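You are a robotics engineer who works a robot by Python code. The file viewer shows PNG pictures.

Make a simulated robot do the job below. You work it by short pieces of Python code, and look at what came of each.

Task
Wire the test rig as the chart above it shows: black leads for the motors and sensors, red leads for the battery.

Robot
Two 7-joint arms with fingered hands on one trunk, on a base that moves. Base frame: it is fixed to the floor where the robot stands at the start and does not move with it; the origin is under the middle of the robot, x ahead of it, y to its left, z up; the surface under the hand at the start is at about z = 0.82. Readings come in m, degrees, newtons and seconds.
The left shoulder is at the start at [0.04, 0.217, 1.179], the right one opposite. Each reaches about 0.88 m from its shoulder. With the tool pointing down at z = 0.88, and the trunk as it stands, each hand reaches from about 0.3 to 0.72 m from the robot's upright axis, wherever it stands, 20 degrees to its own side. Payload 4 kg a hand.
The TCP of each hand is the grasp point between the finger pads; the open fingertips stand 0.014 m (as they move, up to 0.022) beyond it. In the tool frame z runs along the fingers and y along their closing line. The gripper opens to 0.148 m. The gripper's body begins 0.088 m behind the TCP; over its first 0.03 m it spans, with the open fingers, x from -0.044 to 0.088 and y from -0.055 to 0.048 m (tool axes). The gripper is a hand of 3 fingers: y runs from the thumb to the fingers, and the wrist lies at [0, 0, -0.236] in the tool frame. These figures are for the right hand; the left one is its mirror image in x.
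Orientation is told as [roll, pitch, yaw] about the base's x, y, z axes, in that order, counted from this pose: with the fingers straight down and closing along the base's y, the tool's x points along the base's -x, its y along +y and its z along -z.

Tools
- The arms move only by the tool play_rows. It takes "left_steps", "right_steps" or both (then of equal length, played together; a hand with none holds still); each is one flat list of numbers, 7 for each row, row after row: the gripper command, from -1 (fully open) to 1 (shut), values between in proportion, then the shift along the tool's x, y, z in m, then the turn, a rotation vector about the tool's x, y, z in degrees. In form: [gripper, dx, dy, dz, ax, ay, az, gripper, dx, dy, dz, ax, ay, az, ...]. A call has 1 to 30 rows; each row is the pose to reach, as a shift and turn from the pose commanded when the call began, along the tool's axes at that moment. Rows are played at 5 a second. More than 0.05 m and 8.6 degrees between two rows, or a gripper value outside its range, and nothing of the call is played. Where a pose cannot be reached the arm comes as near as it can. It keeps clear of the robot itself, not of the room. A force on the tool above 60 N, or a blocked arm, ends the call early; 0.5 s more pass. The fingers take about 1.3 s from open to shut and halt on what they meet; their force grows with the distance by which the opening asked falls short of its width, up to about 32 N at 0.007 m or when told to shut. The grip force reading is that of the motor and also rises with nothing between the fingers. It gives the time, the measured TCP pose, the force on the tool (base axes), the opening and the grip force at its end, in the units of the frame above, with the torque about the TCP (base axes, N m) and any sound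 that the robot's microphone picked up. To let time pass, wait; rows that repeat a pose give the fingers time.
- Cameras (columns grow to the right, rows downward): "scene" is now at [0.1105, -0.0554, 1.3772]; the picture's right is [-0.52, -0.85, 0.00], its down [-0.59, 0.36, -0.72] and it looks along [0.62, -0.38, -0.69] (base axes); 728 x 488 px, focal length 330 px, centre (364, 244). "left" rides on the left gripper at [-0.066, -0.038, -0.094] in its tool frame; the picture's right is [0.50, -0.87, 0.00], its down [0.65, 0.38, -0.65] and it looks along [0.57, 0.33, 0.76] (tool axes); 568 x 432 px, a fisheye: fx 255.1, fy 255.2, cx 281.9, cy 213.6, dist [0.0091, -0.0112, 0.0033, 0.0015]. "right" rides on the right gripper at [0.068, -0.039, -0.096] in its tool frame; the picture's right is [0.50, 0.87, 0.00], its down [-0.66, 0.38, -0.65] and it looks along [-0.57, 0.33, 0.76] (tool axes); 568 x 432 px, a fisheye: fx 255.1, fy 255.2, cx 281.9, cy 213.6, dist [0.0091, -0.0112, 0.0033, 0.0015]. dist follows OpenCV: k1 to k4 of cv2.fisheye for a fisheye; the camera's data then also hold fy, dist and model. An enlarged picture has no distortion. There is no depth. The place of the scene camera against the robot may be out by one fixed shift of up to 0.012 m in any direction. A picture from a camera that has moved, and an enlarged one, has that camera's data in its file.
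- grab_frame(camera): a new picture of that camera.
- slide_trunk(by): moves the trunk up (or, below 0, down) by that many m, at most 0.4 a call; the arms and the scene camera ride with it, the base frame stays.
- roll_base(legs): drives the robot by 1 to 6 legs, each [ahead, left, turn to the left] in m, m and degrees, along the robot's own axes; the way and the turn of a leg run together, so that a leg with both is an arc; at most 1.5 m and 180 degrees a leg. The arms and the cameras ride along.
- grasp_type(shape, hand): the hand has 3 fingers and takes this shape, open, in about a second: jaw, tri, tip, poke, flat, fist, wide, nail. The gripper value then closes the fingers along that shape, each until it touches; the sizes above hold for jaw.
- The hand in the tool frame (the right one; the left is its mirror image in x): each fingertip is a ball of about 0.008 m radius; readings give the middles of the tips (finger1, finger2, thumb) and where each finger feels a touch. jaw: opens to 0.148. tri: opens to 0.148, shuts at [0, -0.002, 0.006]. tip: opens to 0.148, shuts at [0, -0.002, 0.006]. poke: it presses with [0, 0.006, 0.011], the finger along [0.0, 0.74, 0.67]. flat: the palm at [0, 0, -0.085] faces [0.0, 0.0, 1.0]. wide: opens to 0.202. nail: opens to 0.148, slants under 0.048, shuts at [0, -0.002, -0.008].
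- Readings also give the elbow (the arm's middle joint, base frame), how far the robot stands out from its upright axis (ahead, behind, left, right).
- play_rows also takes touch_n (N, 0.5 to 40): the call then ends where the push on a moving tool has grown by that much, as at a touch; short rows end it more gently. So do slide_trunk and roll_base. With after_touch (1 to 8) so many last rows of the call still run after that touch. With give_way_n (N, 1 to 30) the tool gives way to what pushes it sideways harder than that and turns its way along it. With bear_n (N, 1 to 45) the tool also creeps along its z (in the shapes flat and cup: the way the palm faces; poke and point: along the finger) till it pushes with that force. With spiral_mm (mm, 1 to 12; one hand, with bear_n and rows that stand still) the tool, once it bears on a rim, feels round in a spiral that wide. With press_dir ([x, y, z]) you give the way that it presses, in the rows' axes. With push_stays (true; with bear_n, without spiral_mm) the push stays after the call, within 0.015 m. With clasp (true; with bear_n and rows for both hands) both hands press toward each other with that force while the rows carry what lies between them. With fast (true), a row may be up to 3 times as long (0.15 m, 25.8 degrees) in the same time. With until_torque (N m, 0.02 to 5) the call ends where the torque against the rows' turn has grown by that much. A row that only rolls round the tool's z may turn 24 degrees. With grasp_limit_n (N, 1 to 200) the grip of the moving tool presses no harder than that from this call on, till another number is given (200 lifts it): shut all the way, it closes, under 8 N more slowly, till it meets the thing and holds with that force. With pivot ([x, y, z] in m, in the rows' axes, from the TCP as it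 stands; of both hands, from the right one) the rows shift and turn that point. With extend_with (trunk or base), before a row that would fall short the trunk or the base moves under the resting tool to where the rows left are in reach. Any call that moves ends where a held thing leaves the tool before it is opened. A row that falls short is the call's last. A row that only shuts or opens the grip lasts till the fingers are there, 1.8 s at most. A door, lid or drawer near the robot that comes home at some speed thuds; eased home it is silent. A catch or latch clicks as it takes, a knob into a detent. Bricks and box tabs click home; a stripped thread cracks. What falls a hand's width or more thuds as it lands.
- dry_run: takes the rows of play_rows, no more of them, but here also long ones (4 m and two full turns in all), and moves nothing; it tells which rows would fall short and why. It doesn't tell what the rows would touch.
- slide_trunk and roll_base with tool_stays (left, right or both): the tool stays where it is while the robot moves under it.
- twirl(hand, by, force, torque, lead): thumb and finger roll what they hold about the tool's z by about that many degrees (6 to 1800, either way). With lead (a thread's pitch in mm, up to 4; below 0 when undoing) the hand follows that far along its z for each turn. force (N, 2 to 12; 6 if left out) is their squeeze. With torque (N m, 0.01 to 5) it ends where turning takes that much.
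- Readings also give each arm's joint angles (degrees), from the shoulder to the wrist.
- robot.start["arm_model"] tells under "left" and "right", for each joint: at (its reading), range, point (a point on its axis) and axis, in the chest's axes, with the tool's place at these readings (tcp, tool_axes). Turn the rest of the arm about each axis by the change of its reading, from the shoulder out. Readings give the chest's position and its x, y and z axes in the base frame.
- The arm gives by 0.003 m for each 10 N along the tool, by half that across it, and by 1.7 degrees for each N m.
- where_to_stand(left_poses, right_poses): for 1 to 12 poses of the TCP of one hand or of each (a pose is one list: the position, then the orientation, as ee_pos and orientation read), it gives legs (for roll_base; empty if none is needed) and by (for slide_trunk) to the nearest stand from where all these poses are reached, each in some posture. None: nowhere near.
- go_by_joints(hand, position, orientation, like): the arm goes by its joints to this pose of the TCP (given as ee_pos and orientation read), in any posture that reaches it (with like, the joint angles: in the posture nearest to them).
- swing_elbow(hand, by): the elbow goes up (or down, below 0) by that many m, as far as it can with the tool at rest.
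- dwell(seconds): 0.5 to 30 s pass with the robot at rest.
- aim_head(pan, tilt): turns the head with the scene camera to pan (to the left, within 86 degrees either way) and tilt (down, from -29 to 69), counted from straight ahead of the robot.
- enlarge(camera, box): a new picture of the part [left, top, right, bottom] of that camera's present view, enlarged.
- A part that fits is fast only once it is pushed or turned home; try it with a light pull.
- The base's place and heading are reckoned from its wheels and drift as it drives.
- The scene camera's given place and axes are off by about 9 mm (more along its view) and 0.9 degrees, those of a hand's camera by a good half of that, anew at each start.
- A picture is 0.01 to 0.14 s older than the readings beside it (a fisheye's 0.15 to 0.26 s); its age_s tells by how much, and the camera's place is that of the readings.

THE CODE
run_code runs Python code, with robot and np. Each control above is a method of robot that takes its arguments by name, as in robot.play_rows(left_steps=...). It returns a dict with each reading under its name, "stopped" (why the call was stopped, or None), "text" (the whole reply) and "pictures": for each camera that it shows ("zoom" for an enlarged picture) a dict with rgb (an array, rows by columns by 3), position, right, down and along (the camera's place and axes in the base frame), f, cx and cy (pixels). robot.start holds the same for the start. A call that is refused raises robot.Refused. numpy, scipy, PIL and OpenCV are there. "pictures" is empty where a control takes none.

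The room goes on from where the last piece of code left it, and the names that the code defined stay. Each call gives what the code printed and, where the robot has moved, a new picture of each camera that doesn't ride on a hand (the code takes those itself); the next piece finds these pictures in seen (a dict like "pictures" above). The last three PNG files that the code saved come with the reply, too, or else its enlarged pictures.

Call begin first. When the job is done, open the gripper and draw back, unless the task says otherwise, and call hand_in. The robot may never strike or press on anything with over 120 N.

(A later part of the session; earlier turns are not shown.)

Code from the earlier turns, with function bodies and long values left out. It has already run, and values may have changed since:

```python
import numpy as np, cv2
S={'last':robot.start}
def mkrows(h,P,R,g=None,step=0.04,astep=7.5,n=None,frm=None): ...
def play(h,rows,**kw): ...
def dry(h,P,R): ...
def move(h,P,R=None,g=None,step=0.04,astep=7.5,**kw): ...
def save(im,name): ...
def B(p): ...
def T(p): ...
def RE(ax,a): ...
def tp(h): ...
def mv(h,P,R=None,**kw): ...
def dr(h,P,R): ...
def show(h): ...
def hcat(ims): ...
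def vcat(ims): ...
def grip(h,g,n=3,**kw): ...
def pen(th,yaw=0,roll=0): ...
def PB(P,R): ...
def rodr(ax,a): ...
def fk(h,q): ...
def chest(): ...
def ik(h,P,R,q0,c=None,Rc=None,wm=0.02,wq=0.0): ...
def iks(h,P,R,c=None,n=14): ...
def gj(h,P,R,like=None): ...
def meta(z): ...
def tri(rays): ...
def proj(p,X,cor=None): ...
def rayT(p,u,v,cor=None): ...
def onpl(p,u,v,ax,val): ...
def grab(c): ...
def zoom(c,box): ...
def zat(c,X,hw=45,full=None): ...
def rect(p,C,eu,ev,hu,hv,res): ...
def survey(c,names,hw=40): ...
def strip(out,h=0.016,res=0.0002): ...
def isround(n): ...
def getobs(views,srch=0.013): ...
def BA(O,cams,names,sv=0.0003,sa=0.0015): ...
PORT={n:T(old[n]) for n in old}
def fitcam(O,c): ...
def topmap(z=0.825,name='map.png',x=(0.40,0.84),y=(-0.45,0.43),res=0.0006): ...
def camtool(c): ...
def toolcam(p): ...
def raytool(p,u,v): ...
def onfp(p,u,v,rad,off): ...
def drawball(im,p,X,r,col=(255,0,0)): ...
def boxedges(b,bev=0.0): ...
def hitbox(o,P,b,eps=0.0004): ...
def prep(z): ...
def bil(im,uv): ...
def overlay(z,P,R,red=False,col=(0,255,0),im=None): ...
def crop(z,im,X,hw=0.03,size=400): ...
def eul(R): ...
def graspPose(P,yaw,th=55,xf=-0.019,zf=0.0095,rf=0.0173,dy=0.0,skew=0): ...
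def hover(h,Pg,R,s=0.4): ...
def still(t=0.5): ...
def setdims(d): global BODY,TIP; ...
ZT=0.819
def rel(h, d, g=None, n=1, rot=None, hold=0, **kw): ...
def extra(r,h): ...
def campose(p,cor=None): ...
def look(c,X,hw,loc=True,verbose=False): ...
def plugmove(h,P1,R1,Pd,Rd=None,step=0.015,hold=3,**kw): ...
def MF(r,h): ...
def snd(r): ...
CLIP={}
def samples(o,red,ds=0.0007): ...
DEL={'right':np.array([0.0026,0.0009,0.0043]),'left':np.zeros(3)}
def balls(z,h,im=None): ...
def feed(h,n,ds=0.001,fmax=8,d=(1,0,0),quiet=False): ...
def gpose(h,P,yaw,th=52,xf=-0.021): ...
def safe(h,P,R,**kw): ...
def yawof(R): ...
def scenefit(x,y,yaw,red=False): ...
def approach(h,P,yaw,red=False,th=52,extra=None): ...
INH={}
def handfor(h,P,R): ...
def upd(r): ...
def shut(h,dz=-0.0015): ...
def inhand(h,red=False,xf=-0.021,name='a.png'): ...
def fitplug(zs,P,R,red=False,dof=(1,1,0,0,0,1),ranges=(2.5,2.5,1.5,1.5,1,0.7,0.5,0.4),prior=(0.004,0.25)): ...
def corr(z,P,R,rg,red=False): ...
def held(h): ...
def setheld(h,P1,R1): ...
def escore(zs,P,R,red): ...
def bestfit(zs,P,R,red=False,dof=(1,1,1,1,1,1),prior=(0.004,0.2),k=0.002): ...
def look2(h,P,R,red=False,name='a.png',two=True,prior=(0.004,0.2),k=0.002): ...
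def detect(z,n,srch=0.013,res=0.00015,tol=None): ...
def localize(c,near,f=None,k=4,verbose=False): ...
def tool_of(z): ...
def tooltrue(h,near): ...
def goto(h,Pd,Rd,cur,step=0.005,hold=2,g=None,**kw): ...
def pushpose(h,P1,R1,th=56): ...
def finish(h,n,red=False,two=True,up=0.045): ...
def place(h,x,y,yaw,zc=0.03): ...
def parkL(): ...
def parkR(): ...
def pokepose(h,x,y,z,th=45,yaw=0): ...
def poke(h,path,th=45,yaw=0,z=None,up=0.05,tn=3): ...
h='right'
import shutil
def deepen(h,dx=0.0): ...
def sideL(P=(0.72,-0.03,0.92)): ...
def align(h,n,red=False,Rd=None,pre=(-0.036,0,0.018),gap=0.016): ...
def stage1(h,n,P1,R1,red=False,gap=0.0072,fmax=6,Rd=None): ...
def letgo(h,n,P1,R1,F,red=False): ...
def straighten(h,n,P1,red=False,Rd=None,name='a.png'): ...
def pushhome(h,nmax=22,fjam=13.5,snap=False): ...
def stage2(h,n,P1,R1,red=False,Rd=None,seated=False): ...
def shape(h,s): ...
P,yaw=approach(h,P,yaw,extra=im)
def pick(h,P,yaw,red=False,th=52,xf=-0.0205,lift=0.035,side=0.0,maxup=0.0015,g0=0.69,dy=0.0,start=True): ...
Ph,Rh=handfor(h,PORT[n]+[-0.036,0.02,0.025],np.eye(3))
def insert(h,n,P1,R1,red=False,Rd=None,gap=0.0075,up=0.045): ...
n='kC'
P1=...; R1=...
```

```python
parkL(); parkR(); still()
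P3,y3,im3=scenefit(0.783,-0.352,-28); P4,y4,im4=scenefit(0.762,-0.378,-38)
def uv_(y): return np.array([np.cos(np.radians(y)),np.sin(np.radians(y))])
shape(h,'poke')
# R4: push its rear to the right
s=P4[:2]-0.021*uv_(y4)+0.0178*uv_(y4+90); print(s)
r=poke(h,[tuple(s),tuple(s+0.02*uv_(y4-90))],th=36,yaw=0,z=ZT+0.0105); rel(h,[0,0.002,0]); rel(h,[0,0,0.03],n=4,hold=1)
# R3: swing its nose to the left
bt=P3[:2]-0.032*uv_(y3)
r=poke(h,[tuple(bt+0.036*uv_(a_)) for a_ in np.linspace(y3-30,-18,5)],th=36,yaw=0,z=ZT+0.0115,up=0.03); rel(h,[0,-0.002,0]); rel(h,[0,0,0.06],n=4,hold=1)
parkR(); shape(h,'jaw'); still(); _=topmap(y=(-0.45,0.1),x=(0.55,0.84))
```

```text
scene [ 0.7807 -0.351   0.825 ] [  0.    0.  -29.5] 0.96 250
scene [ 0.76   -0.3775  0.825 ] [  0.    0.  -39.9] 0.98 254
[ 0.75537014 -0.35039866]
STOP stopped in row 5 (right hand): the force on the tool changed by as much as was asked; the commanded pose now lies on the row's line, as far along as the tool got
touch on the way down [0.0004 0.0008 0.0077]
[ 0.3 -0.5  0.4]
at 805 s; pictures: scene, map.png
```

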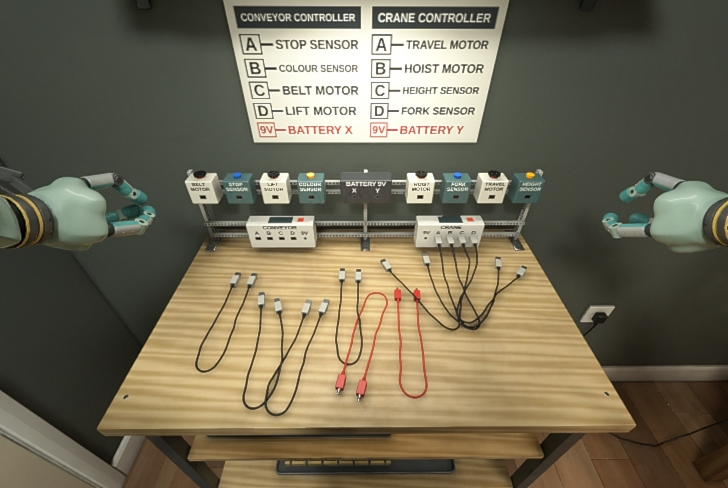

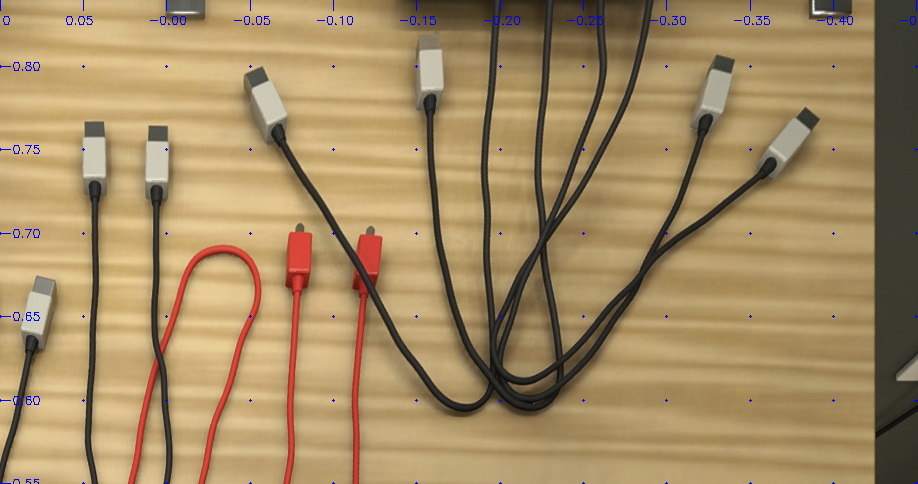

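```python
P,yaw,im=scenefit(0.788,-0.056,27)
safe(h,[0.70,-0.2,1.0],pen(55,10))
P,yaw=approach(h,P,yaw,extra=im); show(h)
pick(h,P,yaw,lift=0.05)
def carry(h,P,R=None,step=0.012,tn=4):
    R=tp(h)[1] if R is None else R
    d=dr(h,P,R)
    if 'every row' not in d: raise RuntimeError(d)
    r=mv(h,P,R,step=step,astep=4,touch_n=tn); print('carry',np.round(P,3),MF(r,h).round(1),r[h+'_width'])
    if r['stopped']: raise RuntimeError(r['stopped'])
carry(h,[0.735,-0.13,0.96],pen(55,15)); carry(h,[0.74,-0.24,1.0],pen(56,0)); show(h)
save(grab(h)['rgb'],'b.png')
```

```text
scene [ 0.7837 -0.0559  0.825 ] [ 0.   0.  22.9] 0.96 266
flat [ 0.784  -0.0554  0.825 ] [ 0.   0.  23.7] 0.98 253
free [ 0.7844 -0.055   0.8244] [-1.4 -3.  22.1] 0.99 260
right T pos [ 0.7547 -0.096   0.8838] ori [-52.    0.  112.9] F [-0.2  0.2 -0.5] w 0.029 gf 0.0 elbow [ 0.38 -0.34  0.95] q [46.9, 22.1, -44.6, 92.3, 49.6, -73.6, -136.6]
low [ 0.784  -0.0557  0.825 ] [ 0.   0.  23.6] 0.85 165 [-0.3 -0.1  0.2]
down at [ 0.0001 -0.0018  0.0004] [ 0.   0.  22.7] [ 0.2 -0.4 -0.5]
STOP stopped in row 5 (right hand): the held thing left the tool; the commanded pose is now the measured one
narrow, down at -0.0014 [0.1 0.6 2.2]
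shut 0.0086 20.1 [0.4 0.4 0.4] [[0.0074, 0.0051, 0.0042], [-0.0069, 0.0043, 0.0049], [-0.0001, 0.0016, 0.0055]]
lift 0.0085 [-0.1 -0.3 -0. ] [[0.0072, 0.0058, 0.0042], [-0.0069, 0.0064, 0.0053], [0.0, 0.0013, 0.0055]]
inhand [ 0.0209 -0.0004 -0.0135] [-0.4 -1.3  0. ] 0.81 106
carry [ 0.735 -0.13   0.96 ] [ 0.3 -0.4 -1.4] 0.0075
carry [ 0.74 -0.24  1.  ] [ 0.1 -0.4 -0.5] 0.0075
right T pos [ 0.7403 -0.2405  0.9995] ori [-56.2  -0.3  89.7] F [ 0.1 -0.4 -0.5] w 0.0075 gf 20.2 elbow [ 0.36 -0.4   0.98] q [49.8, 31.7, -34.3, 107.6, 52.8, -99.6, -111.2]
at 833 s; pictures: scene, a.png, b.png
```

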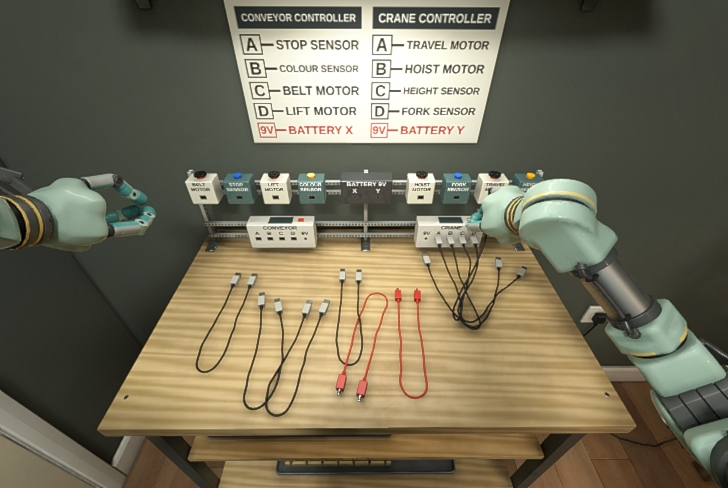

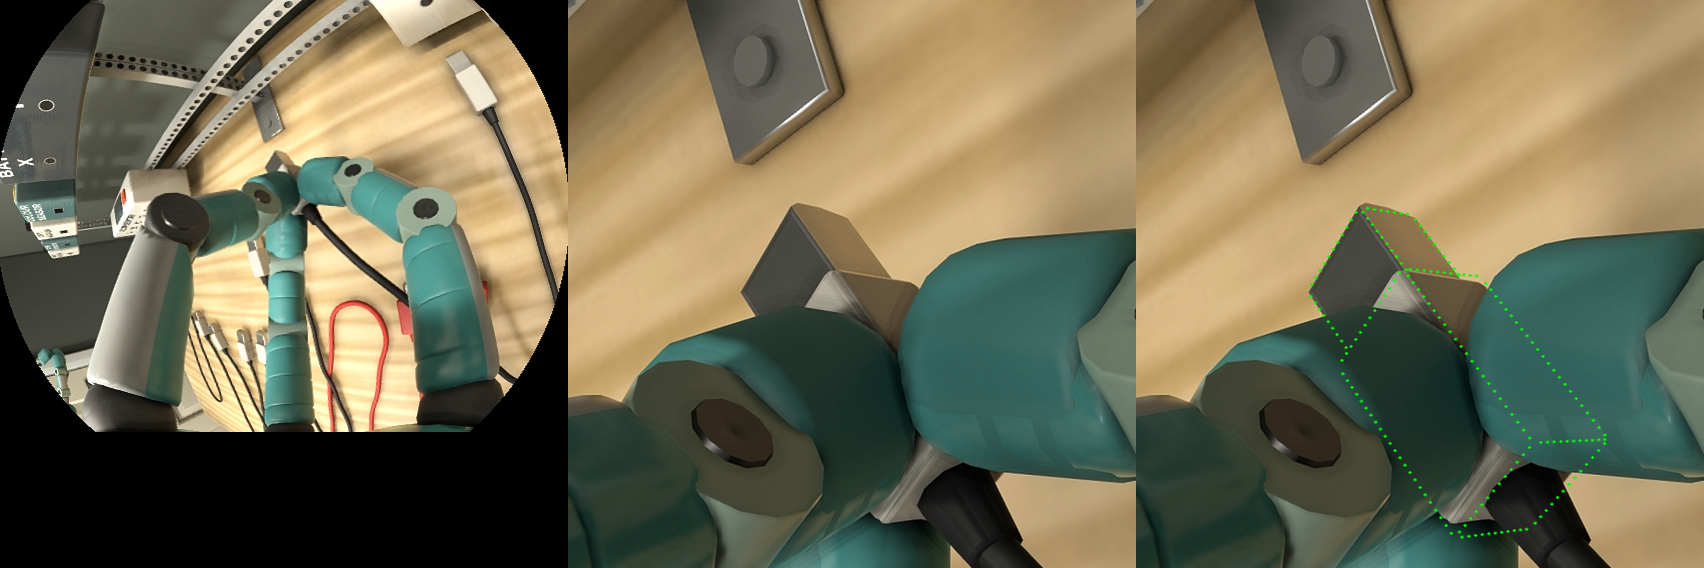

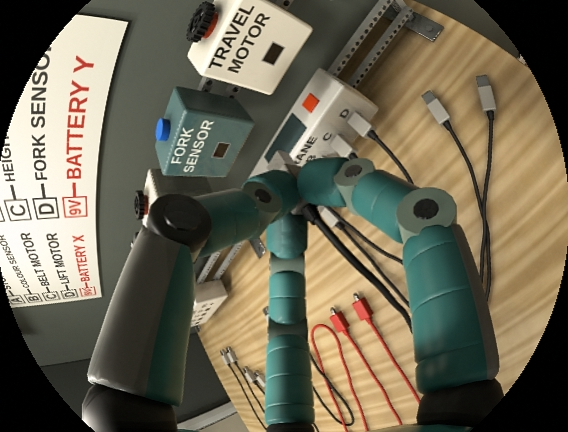

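```python
r=upd(robot.swing_elbow(hand='right',by=0.10)); show(h)
n='travel'
sideL((0.72,PORT[n][1]+0.21,1.035))
P1,R1=align(h,n,pre=(-0.036,0,0.005))
```

```text
right T pos [ 0.7401 -0.2405  0.9995] ori [-56.3  -0.2  89.7] F [ 0.1 -0.1 -0.4] w 0.008 gf 20.0 elbow [ 0.37 -0.46  1.08] q [68.6, 44.2, -66.0, 107.6, 54.5, -85.5, -94.3]
plug [ 0.7866 -0.2838  0.9871] [-0.9  7.3  1.3] 0.88 242 5.19
inhand [ 0.0202 -0.0011 -0.0144] [-1.4  5.9  1.4]
plug [ 0.8067 -0.2841  0.9837] [-1.9  2.9 -2.7] 0.92 213 4.97
inhand [ 0.0201 -0.0008 -0.015 ] [-3.3  8.7 -1.7]
off [-0.0181  0.0008 -0.0003] [-0.  -0.  -0.4] 0.0069
plug [ 0.8092 -0.2848  0.9841] [0.4 0.  2.6] 0.94 218 5.01
inhand [ 0.0193 -0.0008 -0.0154] [-3.   9.1  1. ]
off [-0.0156  0.0001  0.0001] nose [-0.0036  0.0007  0.0001] [-0.3  0.2 -0.5]
right T pos [ 0.7881 -0.2854  0.996 ] ori [-64.9  -3.6  91.5] F [ 0.7  0.6 -0.5] w 0.0068 gf 20.6 elbow [ 0.35 -0.47  1.06] q [63.9, 46.8, -63.2, 97.8, 41.0, -61.7, -104.4]
at 848 s; pictures: scene, b.png, a.png
```

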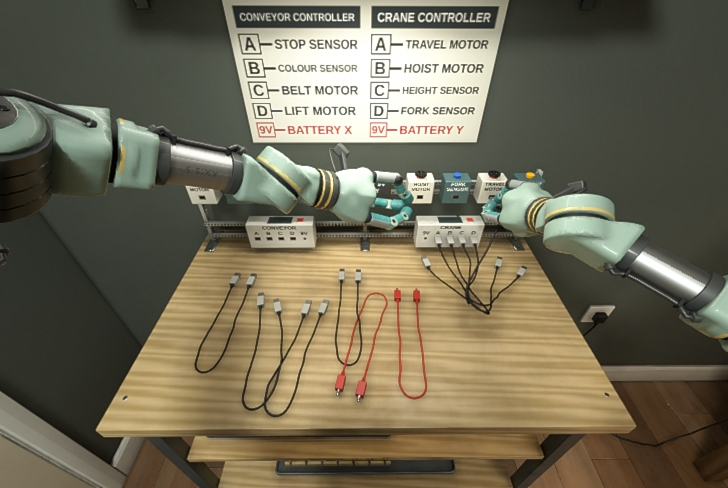

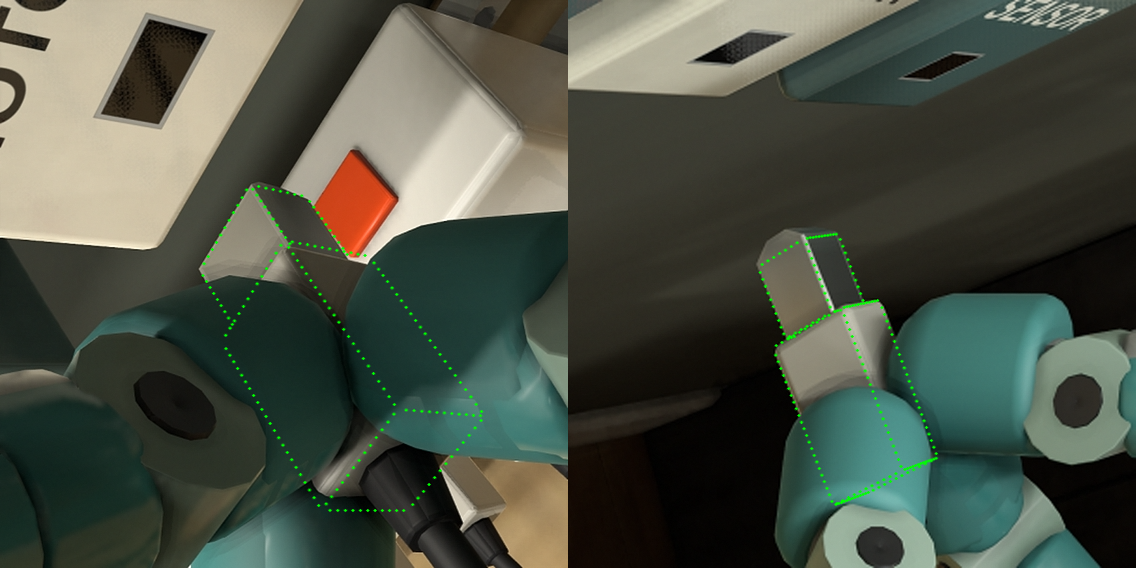

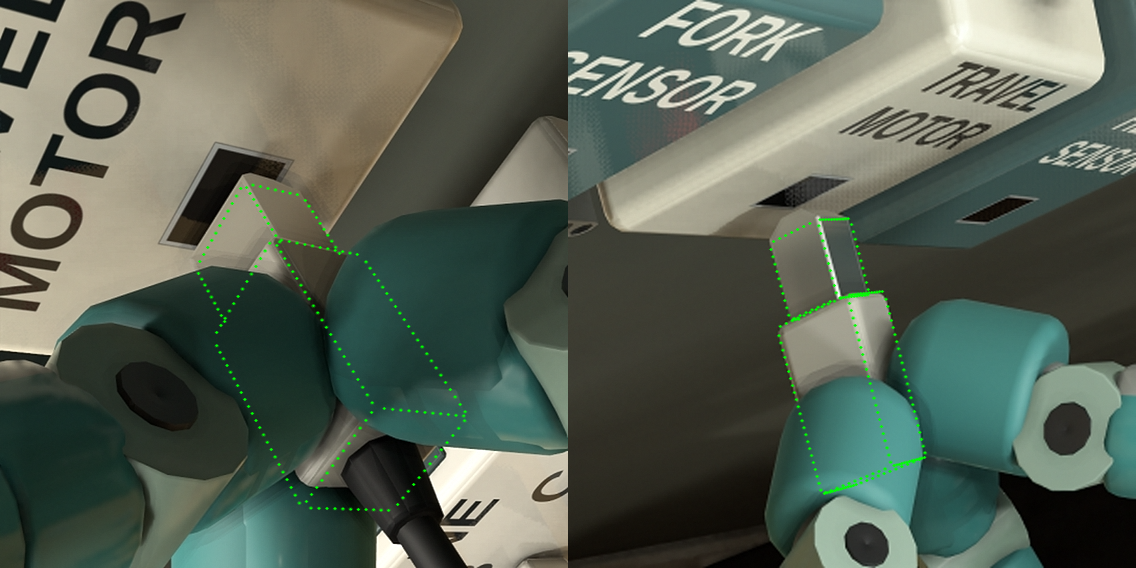

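```python
insert(h,n,P1,R1,gap=0.0065)
safe(h,[0.70,-0.34,1.09],pen(58)); parkR(); parkL(); still(); _=topmap(y=(-0.45,0.1),x=(0.42,0.84))
```

```text
[(-0.3, -0.1, -0.3), (0.1, -0.2, -0.3), (0.0, 0.2, -0.0), (-0.1, -0.1, -0.4), (-0.6, 0.4, -0.3), (-1.5, 0.9, 0.5), (-2.4, 0.2, 0.7), (-3.1, 0.6, 1.0), (-5.5, 1.0, 1.6), (-5.6, 0.6, 0.6), (-5.4, 0.1, 0.9), (-5.1, 0.8, 1.1)] 0.0081
plug [ 0.8178 -0.2855  0.9841] [-1.1  0.2 -1.5] 0.95 129 5.34
in [-0.007  -0.0006  0.0001]
open [-0.7  0.3  0.1] back [-0.1  0.2 -0.2]
plug [ 0.8179 -0.2841  0.9831] [-2.6 -5.5 -2.3] 0.88 355 5.45
stays [-0.0069  0.0008 -0.0009]
closed [-1.1  0.2 -0. ] 0.0002 5.2
plug [ 0.8184 -0.2838  0.9832] [-2.6 -6.4 -2.3] 0.88 329 5.36
gap 0.0064 corr [ 0.     -0.0025  0.004 ] tcp-port [-0.0489  0.0034  0.0076]
[3.3, 4.1, 5.2, 6.2, 7.3, 7.8, 9.7, 7.6, 'snap', 6.7, 7.6, 10.2, 11.4] [-11.4  -0.4   0.3]
pull [-10.6, -7.9, -6.0, -2.8, -1.4, 0.2, 2.0, 3.0]
[ 0.2 -0.3 -0.2]
plug [ 0.8252 -0.2847  0.9837] [-1.8 -2.2  0.9] 0.95 310 5.55
travel gap [ 0.0004  0.0002 -0.0003]
at 903 s; pictures: scene, a.png, b.png, map.png
```

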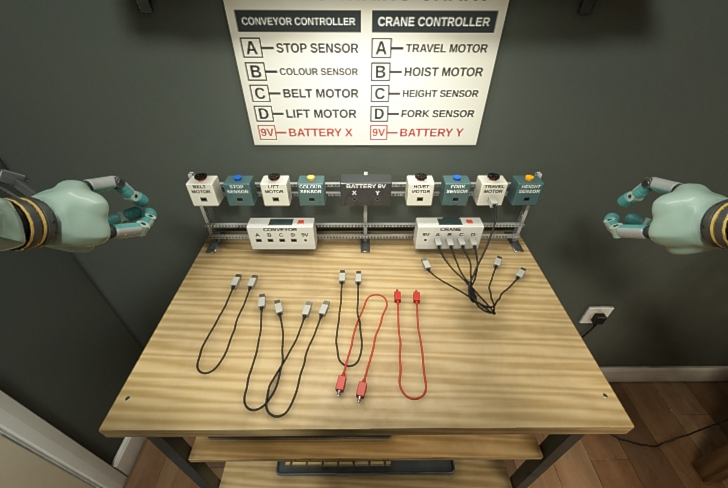

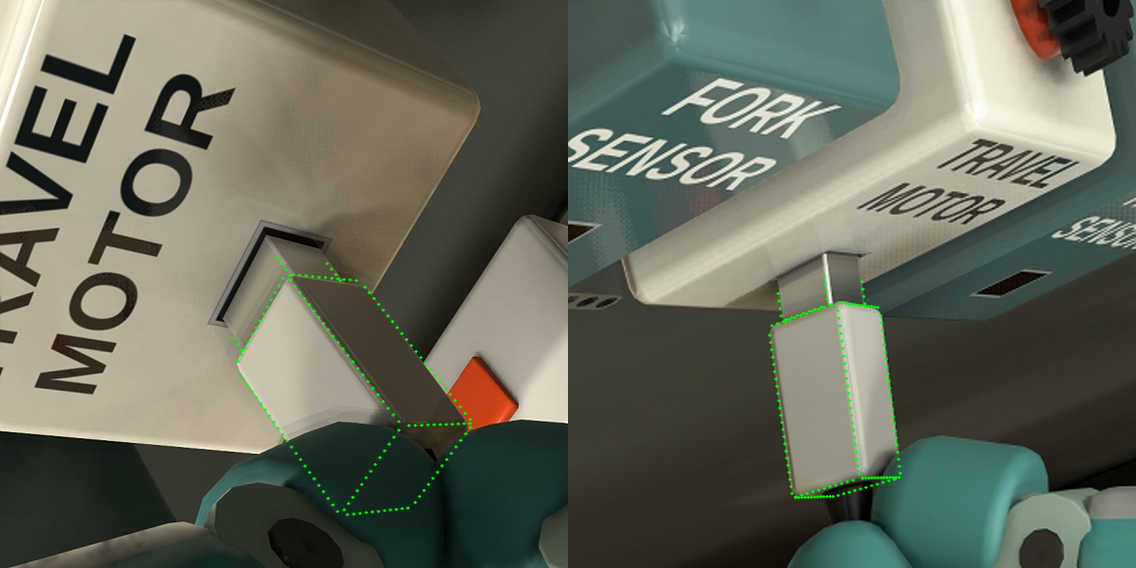

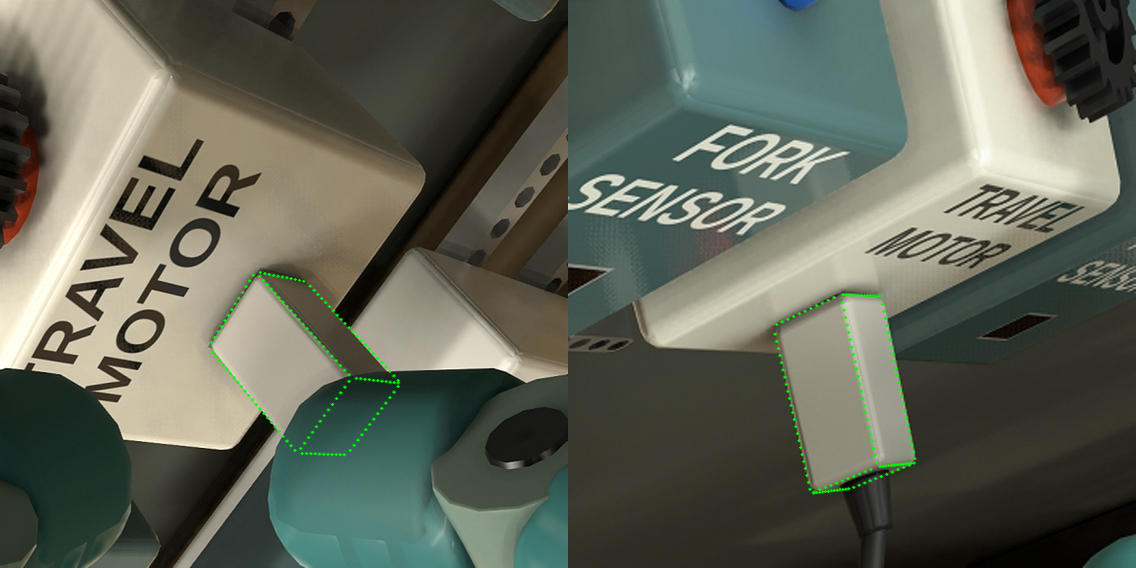

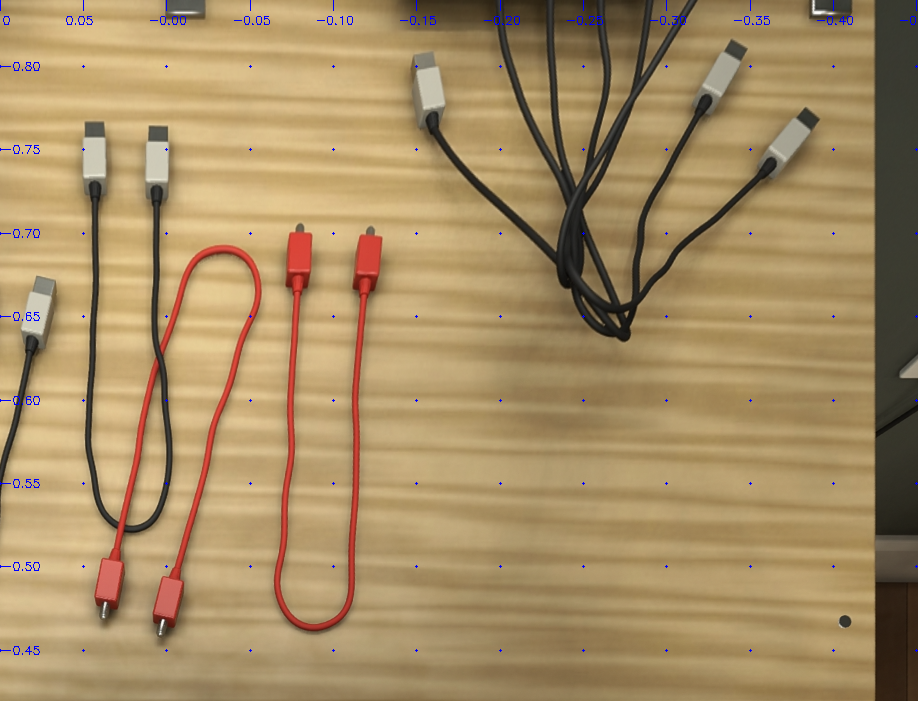

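```python
safe('left',[0.66,0.1,1.0],pen(70,-50)); safe('left',[0.63,0.0,0.93],pen(75,-75)); still(0.6)
f=grab('left'); b=zat('left',[0.70,-0.25,0.89],105,f); c=zat('scene',[0.70,-0.25,0.89],85)
save(hcat([b['rgb'],c['rgb']]),'a.png')
```

```text
at 907 s; pictures: scene, a.png
```

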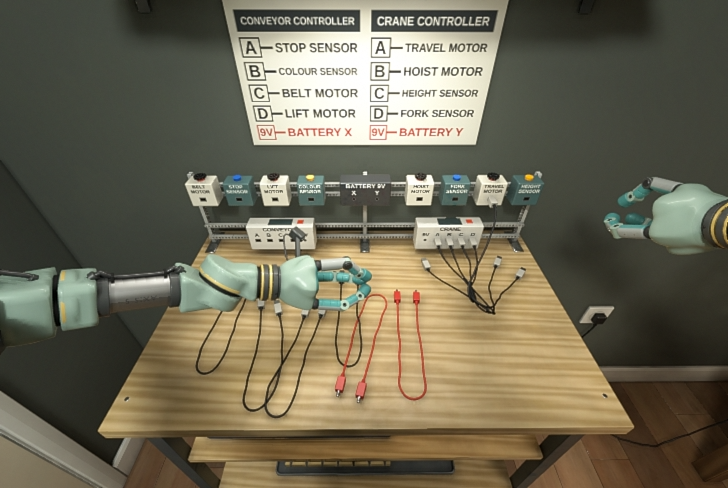

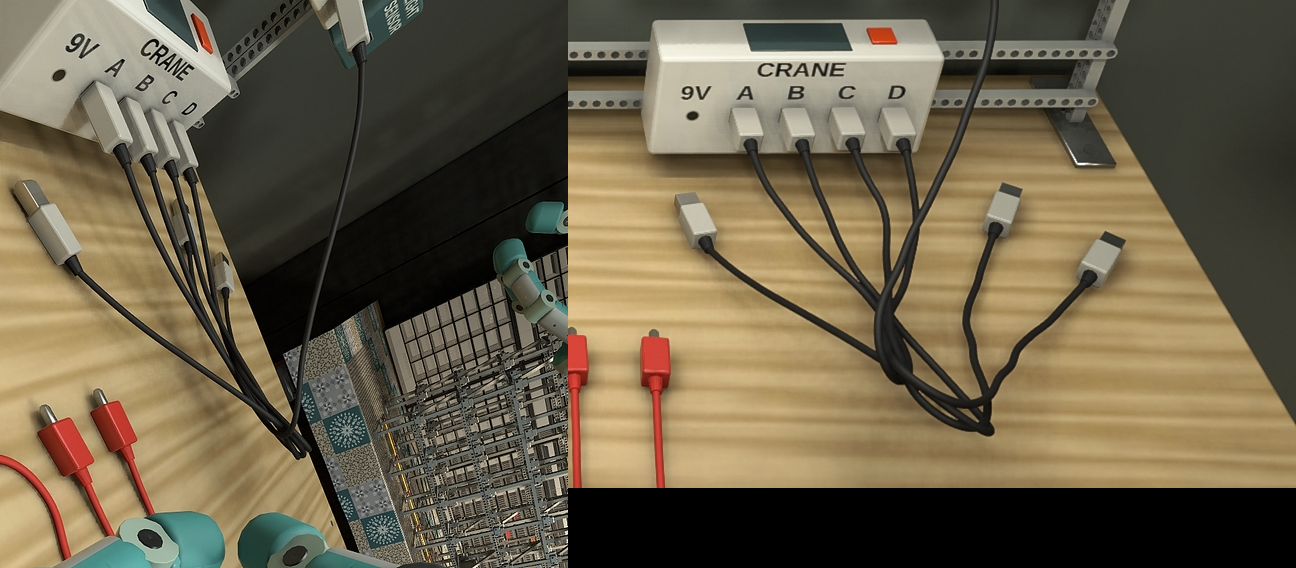

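```python
safe('left',[0.66,0.1,1.0],pen(70,-50)); parkL()
P,yaw,im=scenefit(0.795,-0.156,8)
safe(h,[0.70,-0.30,1.08],pen(55,0)); safe(h,[0.73,-0.11,1.05],pen(55,0)); safe(h,[0.755,-0.11,0.90],pen(52,5))
Pg,Rg=gpose(h,P,yaw); safe(h,Pg+[-0.02,0.01,0.045],Rg,g=0.6); still(0.6)
f=grab(h); z=look(h,P,50); P1,R1,sc,nn=fitplug([z],P,RE('z',yaw)); print(P1,eul(R1),sc,nn,MF(S['last'],h).round(1))
save(hcat([f['rgb'],overlay(z,P1,R1),im]),'b.png'); show(h)
```

```text
scene [ 0.7931 -0.1545  0.825 ] [0.  0.  9.5] 0.99 266
[ 0.79301243 -0.15417668  0.825     ] [0.  0.  9.5] 0.9932885906040269 149 [ 0.3 -0.2 -0.1]
right T pos [ 0.7533 -0.1457  0.8859] ori [-52.3  -0.3  99.4] F [ 0.6  0.2 -0.2] w 0.0292 gf 0.1 elbow [ 0.4  -0.4   1.04] q [63.7, 33.8, -76.6, 95.7, 42.8, -68.9, -99.1]
at 918 s; pictures: scene, b.png
```

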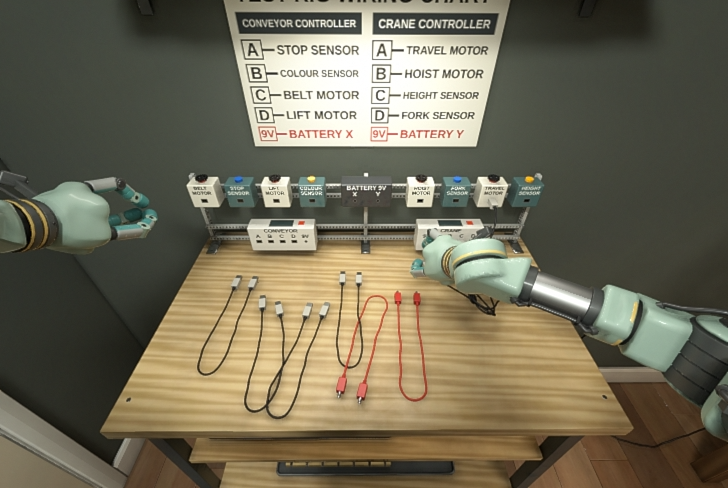

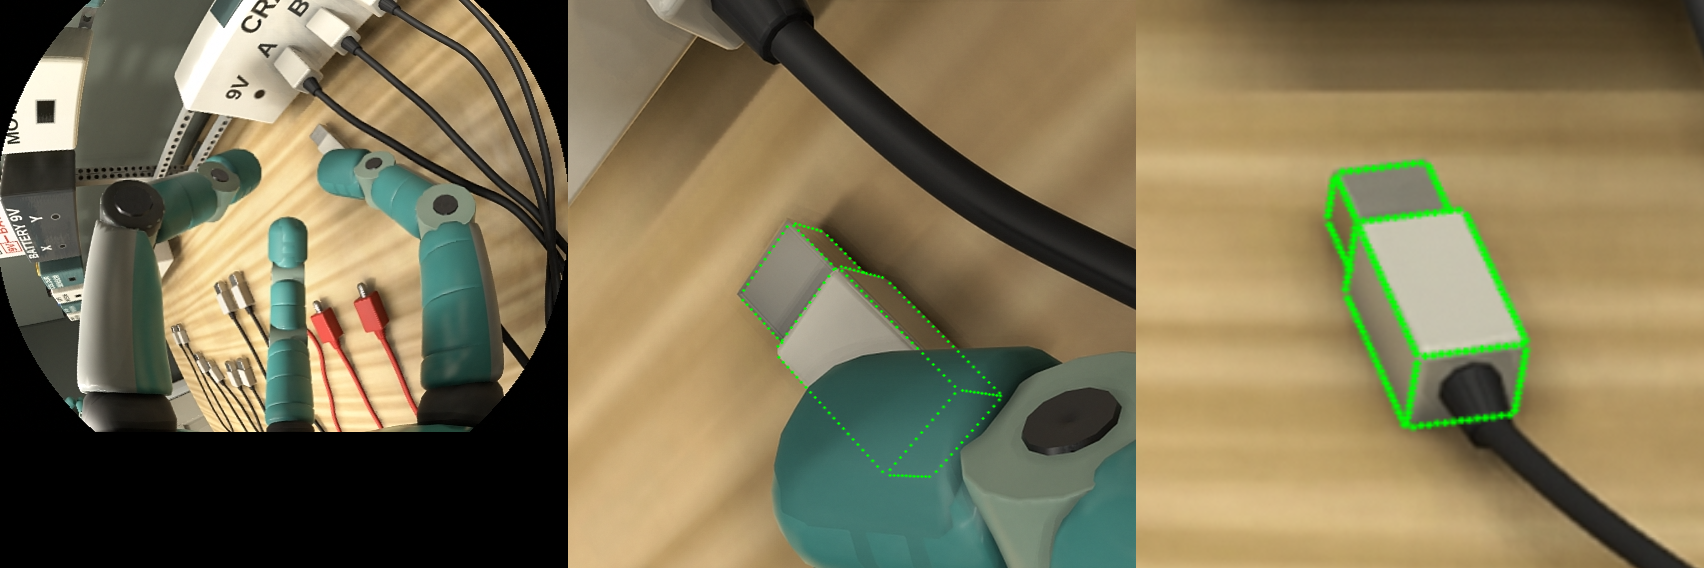

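```python
pick(h,P1,yawof(R1),lift=0.02,side=0.025)
place(h,0.79,-0.092,15,zc=0.02)
safe(h,[0.73,-0.10,1.05],pen(55,0)); safe(h,[0.68,-0.30,1.08],pen(55,0)); parkR(); still(); _=topmap(y=(-0.45,0.1),x=(0.42,0.84))
```

```text
low [ 0.794  -0.1531  0.825 ] [0.  0.  9.7] 0.99 158 [ 0.3 -0.   0.2]
down at [ 0.0005 -0.0002  0.0011] [0.  0.  7.5] [ 0.2 -0.   0. ]
STOP stopped in row 7 (right hand): the force on the tool changed by as much as was asked; the commanded pose now lies on the row's line, as far along as the tool got
narrow, down at -0.0017 [-0.1 -0.1  1.7]
shut 0.008 19.5 [0.6 0.1 0.7] [[0.0071, 0.0045, 0.0043], [-0.0074, 0.0052, 0.0038], [0.0001, 0.0, 0.0059]]
lift 0.0077 [-0.2 -0.  -0.2] [[0.0076, 0.0056, 0.0048], [-0.0074, 0.0044, 0.0042], [0.0003, 0.0013, 0.0061]]
inhand [ 0.0221 -0.0037 -0.0141] [ 1.  -4.1  2.5] 0.92 66
at 949 s; pictures: scene, a.png, map.png
```

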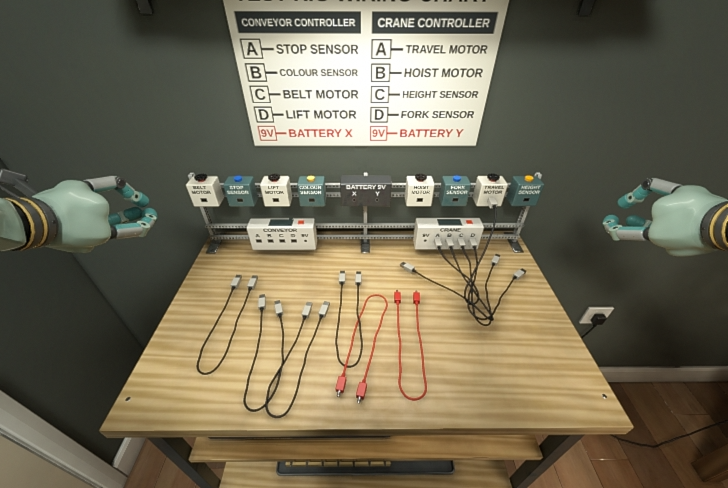

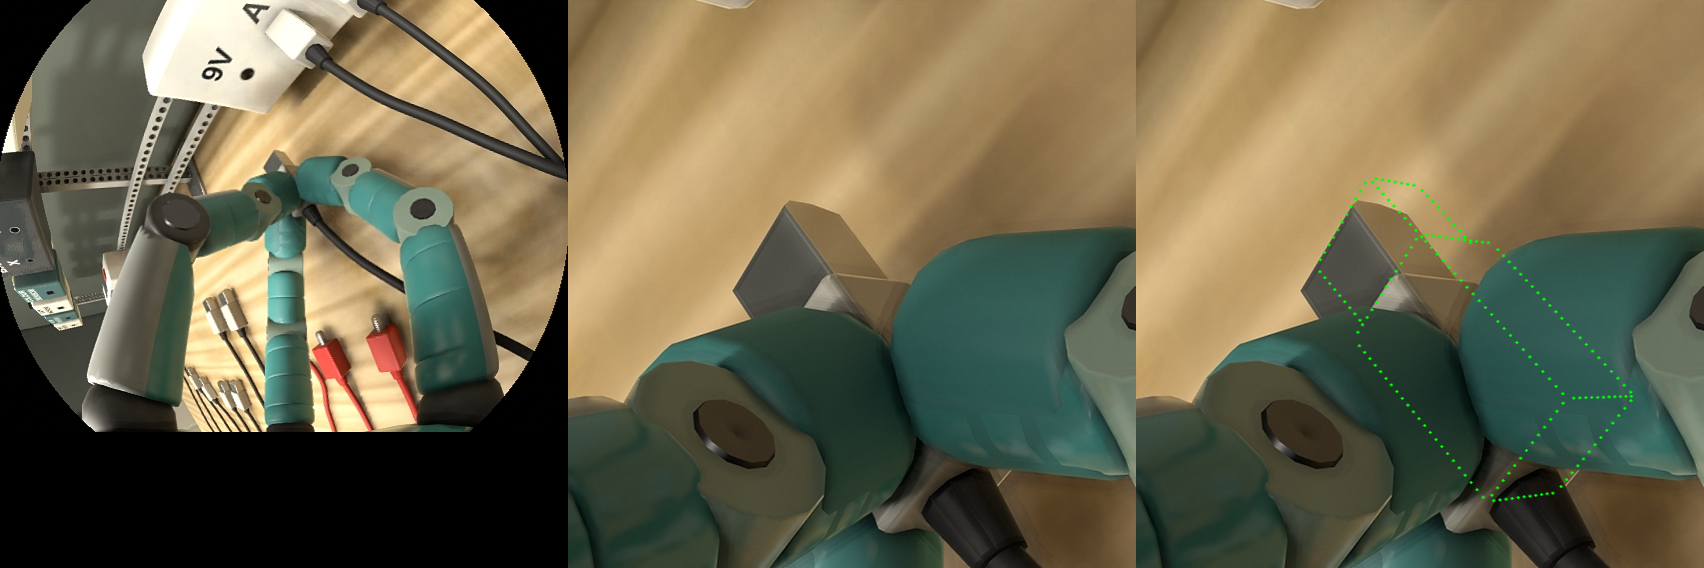

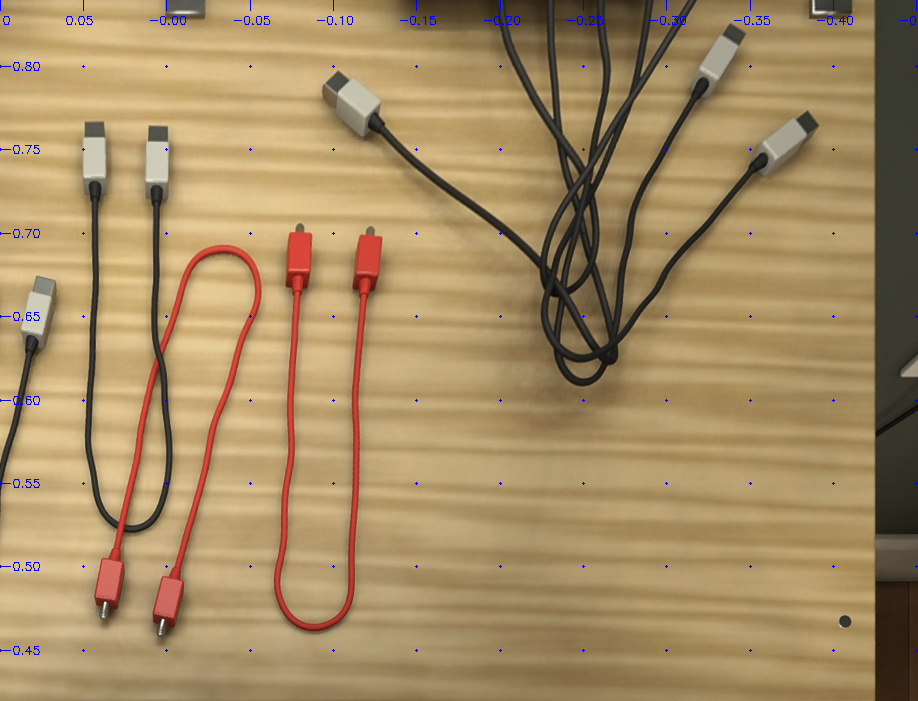

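```python
def inhand(h,red=False,xf=-0.021,name='a.png'):
    f=grab(h); Pt,Rt=toolcam(f)
    p0=pen(56).T@np.array([0.0200,-0.0012,-0.0138])+DEL[h]-DEL['right']; R0_=pen(55).T
    z=zat(h,Pt+Rt@p0,55,f)
    P1,R1,sc,n=fitplug([z],Pt+Rt@p0,Rt@R0_,red,dof=(1,1,1,1,1,1),prior=(0.001,0.07))
    INH[h]=(Rt.T@(P1-Pt),Rt.T@R1); print('inhand',(pen(56)@INH[h][0]).round(4),eul(pen(56)@INH[h][1]),round(sc,2),n)
    save(hcat([f['rgb'],z['rgb'],overlay(z,P1,R1,red)]),name)
P,yaw,im=scenefit(0.695,-0.121,0,red=True)
safe(h,[0.66,-0.30,1.08],pen(55,0)); safe(h,[0.66,-0.13,1.05],pen(55,0))
P,yaw=approach(h,P,yaw,red=True,extra=im); show(h)
```

```text
scene [ 0.6943 -0.1211  0.825 ] [ 0.   0.  -5.9] 0.96 216
flat [ 0.6941 -0.1207  0.825 ] [ 0.   0.  -5.7] 0.95 207
free [ 0.6951 -0.1202  0.824 ] [-1.4 -2.  -6.8] 0.98 205
right T pos [ 0.6516 -0.142   0.8831] ori [-52.2   0.   83.8] F [ 0.2  0.4 -0.5] w 0.0292 gf 0.0 elbow [ 0.39 -0.39  1.02] q [61.0, 32.4, -81.6, 117.0, 47.9, -109.6, -59.5]
at 956 s; pictures: scene, a.png
```

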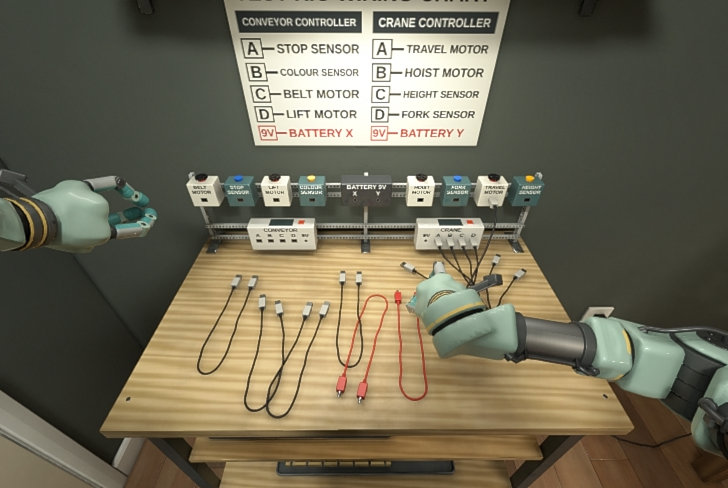

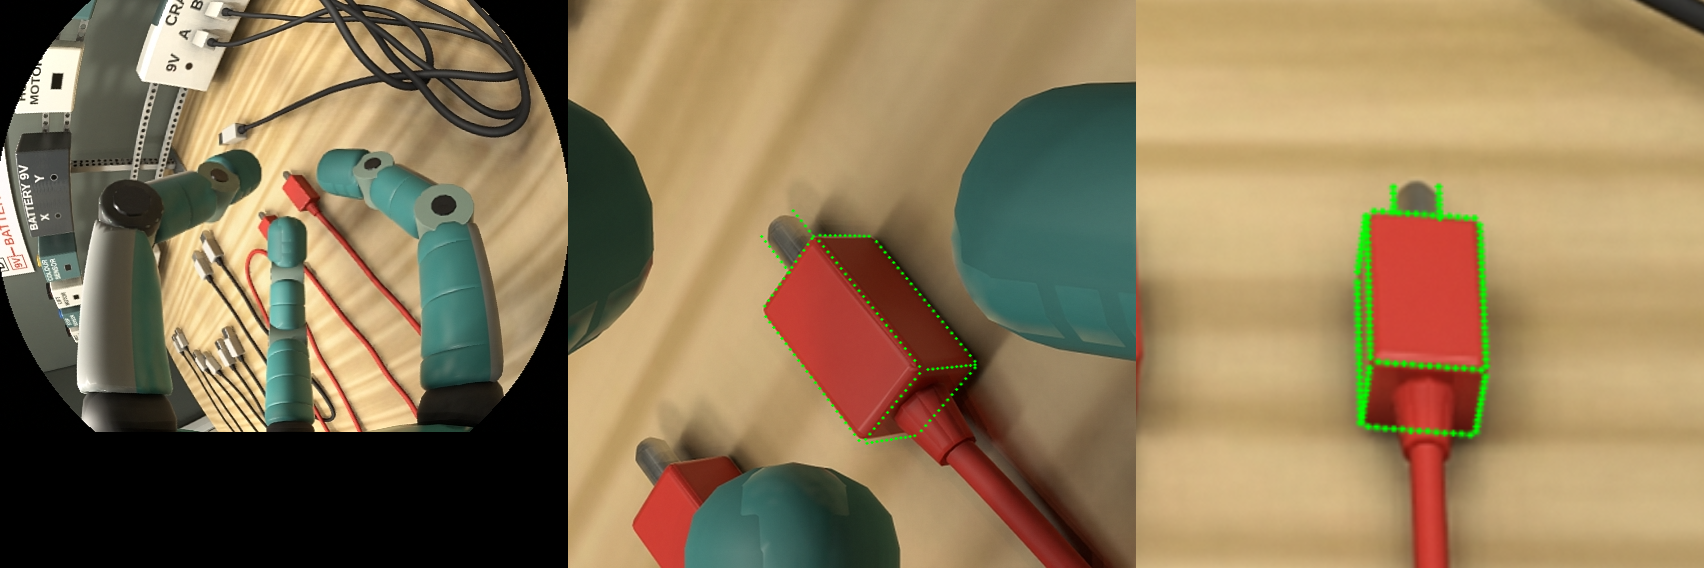

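```python
PIN=(0.0027,0.010)
pick(h,P,yaw,red=True,xf=-0.023,lift=0.05)
INH[h]=(INH[h][0],INH[h][1])
n='k9'
Ph,Rh=handfor(h,PORT[n]+[-0.06,0.012,0.022],np.eye(3)); carry(h,Ph,Rh)
sideL((0.72,PORT[n][1]+0.21,0.92))
shutil.copy('a.png','c.png')
P1,R1=align(h,n,red=True,gap=0.014)
```

```text
low [ 0.6945 -0.1207  0.825 ] [ 0.   0.  -5.5] 0.98 121 [-0.1  0.1  0. ]
down at [-0.0002 -0.0013  0.0009] [ 0.  0. -6.] [-0.1  0.1  0.1]
STOP stopped in row 8 (right hand): the held thing left the tool; the commanded pose is now the measured one
narrow, down at -0.001 [ 0.5 -0.6  4.2]
shut 0.0052 19.5 [0.7 0.3 3. ] [[0.0075, 0.0054, 0.0046], [-0.0068, 0.0038, 0.0052], [-0.0002, 0.0002, 0.0078]]
lift 0.0054 [ 0.2  0.1 -0.1] [[0.0072, 0.0055, 0.0045], [-0.0065, 0.0048, 0.0046], [0.0001, 0.002, 0.0059]]
inhand [ 0.0197  0.0001 -0.0134] [-2.3 -2.9  0.6] 0.96 45
carry [ 0.746 -0.143  0.905] [-0.3 -0.8 -0.3] 0.0042
plug [ 0.7917 -0.1564  0.8862] [-0.6  0.8 -3.2] 0.88 162 5.2
inhand [ 0.0227 -0.001  -0.0132] [-2.3 -2.4 -2.5]
plug [ 0.808  -0.1536  0.8675] [-1.3  5.   3.9] 0.94 162 5.65
inhand [ 0.0225 -0.0005 -0.0144] [-4.   2.6  1.2]
off [-0.0168  0.0013 -0.0015] [ 0.2 -0.  -0.4] 0.0044
plug [ 0.8107 -0.1555  0.8698] [ 0.2 -0.3  0.2] 0.98 153 5.93
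inhand [ 0.0226 -0.0005 -0.0142] [-3.9  2.2  1.2]
off [-0.0141 -0.0006  0.0008] nose [-0.0021 -0.0006  0.0008] [-0.2 -0.1  0.1]
right T pos [ 0.7865 -0.156   0.8834] ori [-58.5  -4.2  88.8] F [-0.5  1.   0.4] w 0.0048 gf 19.6 elbow [ 0.41 -0.38  1.04] q [64.4, 29.7, -80.0, 89.0, 31.6, -69.3, -82.2]
at 982 s; pictures: scene, c.png, b.png, a.png
```

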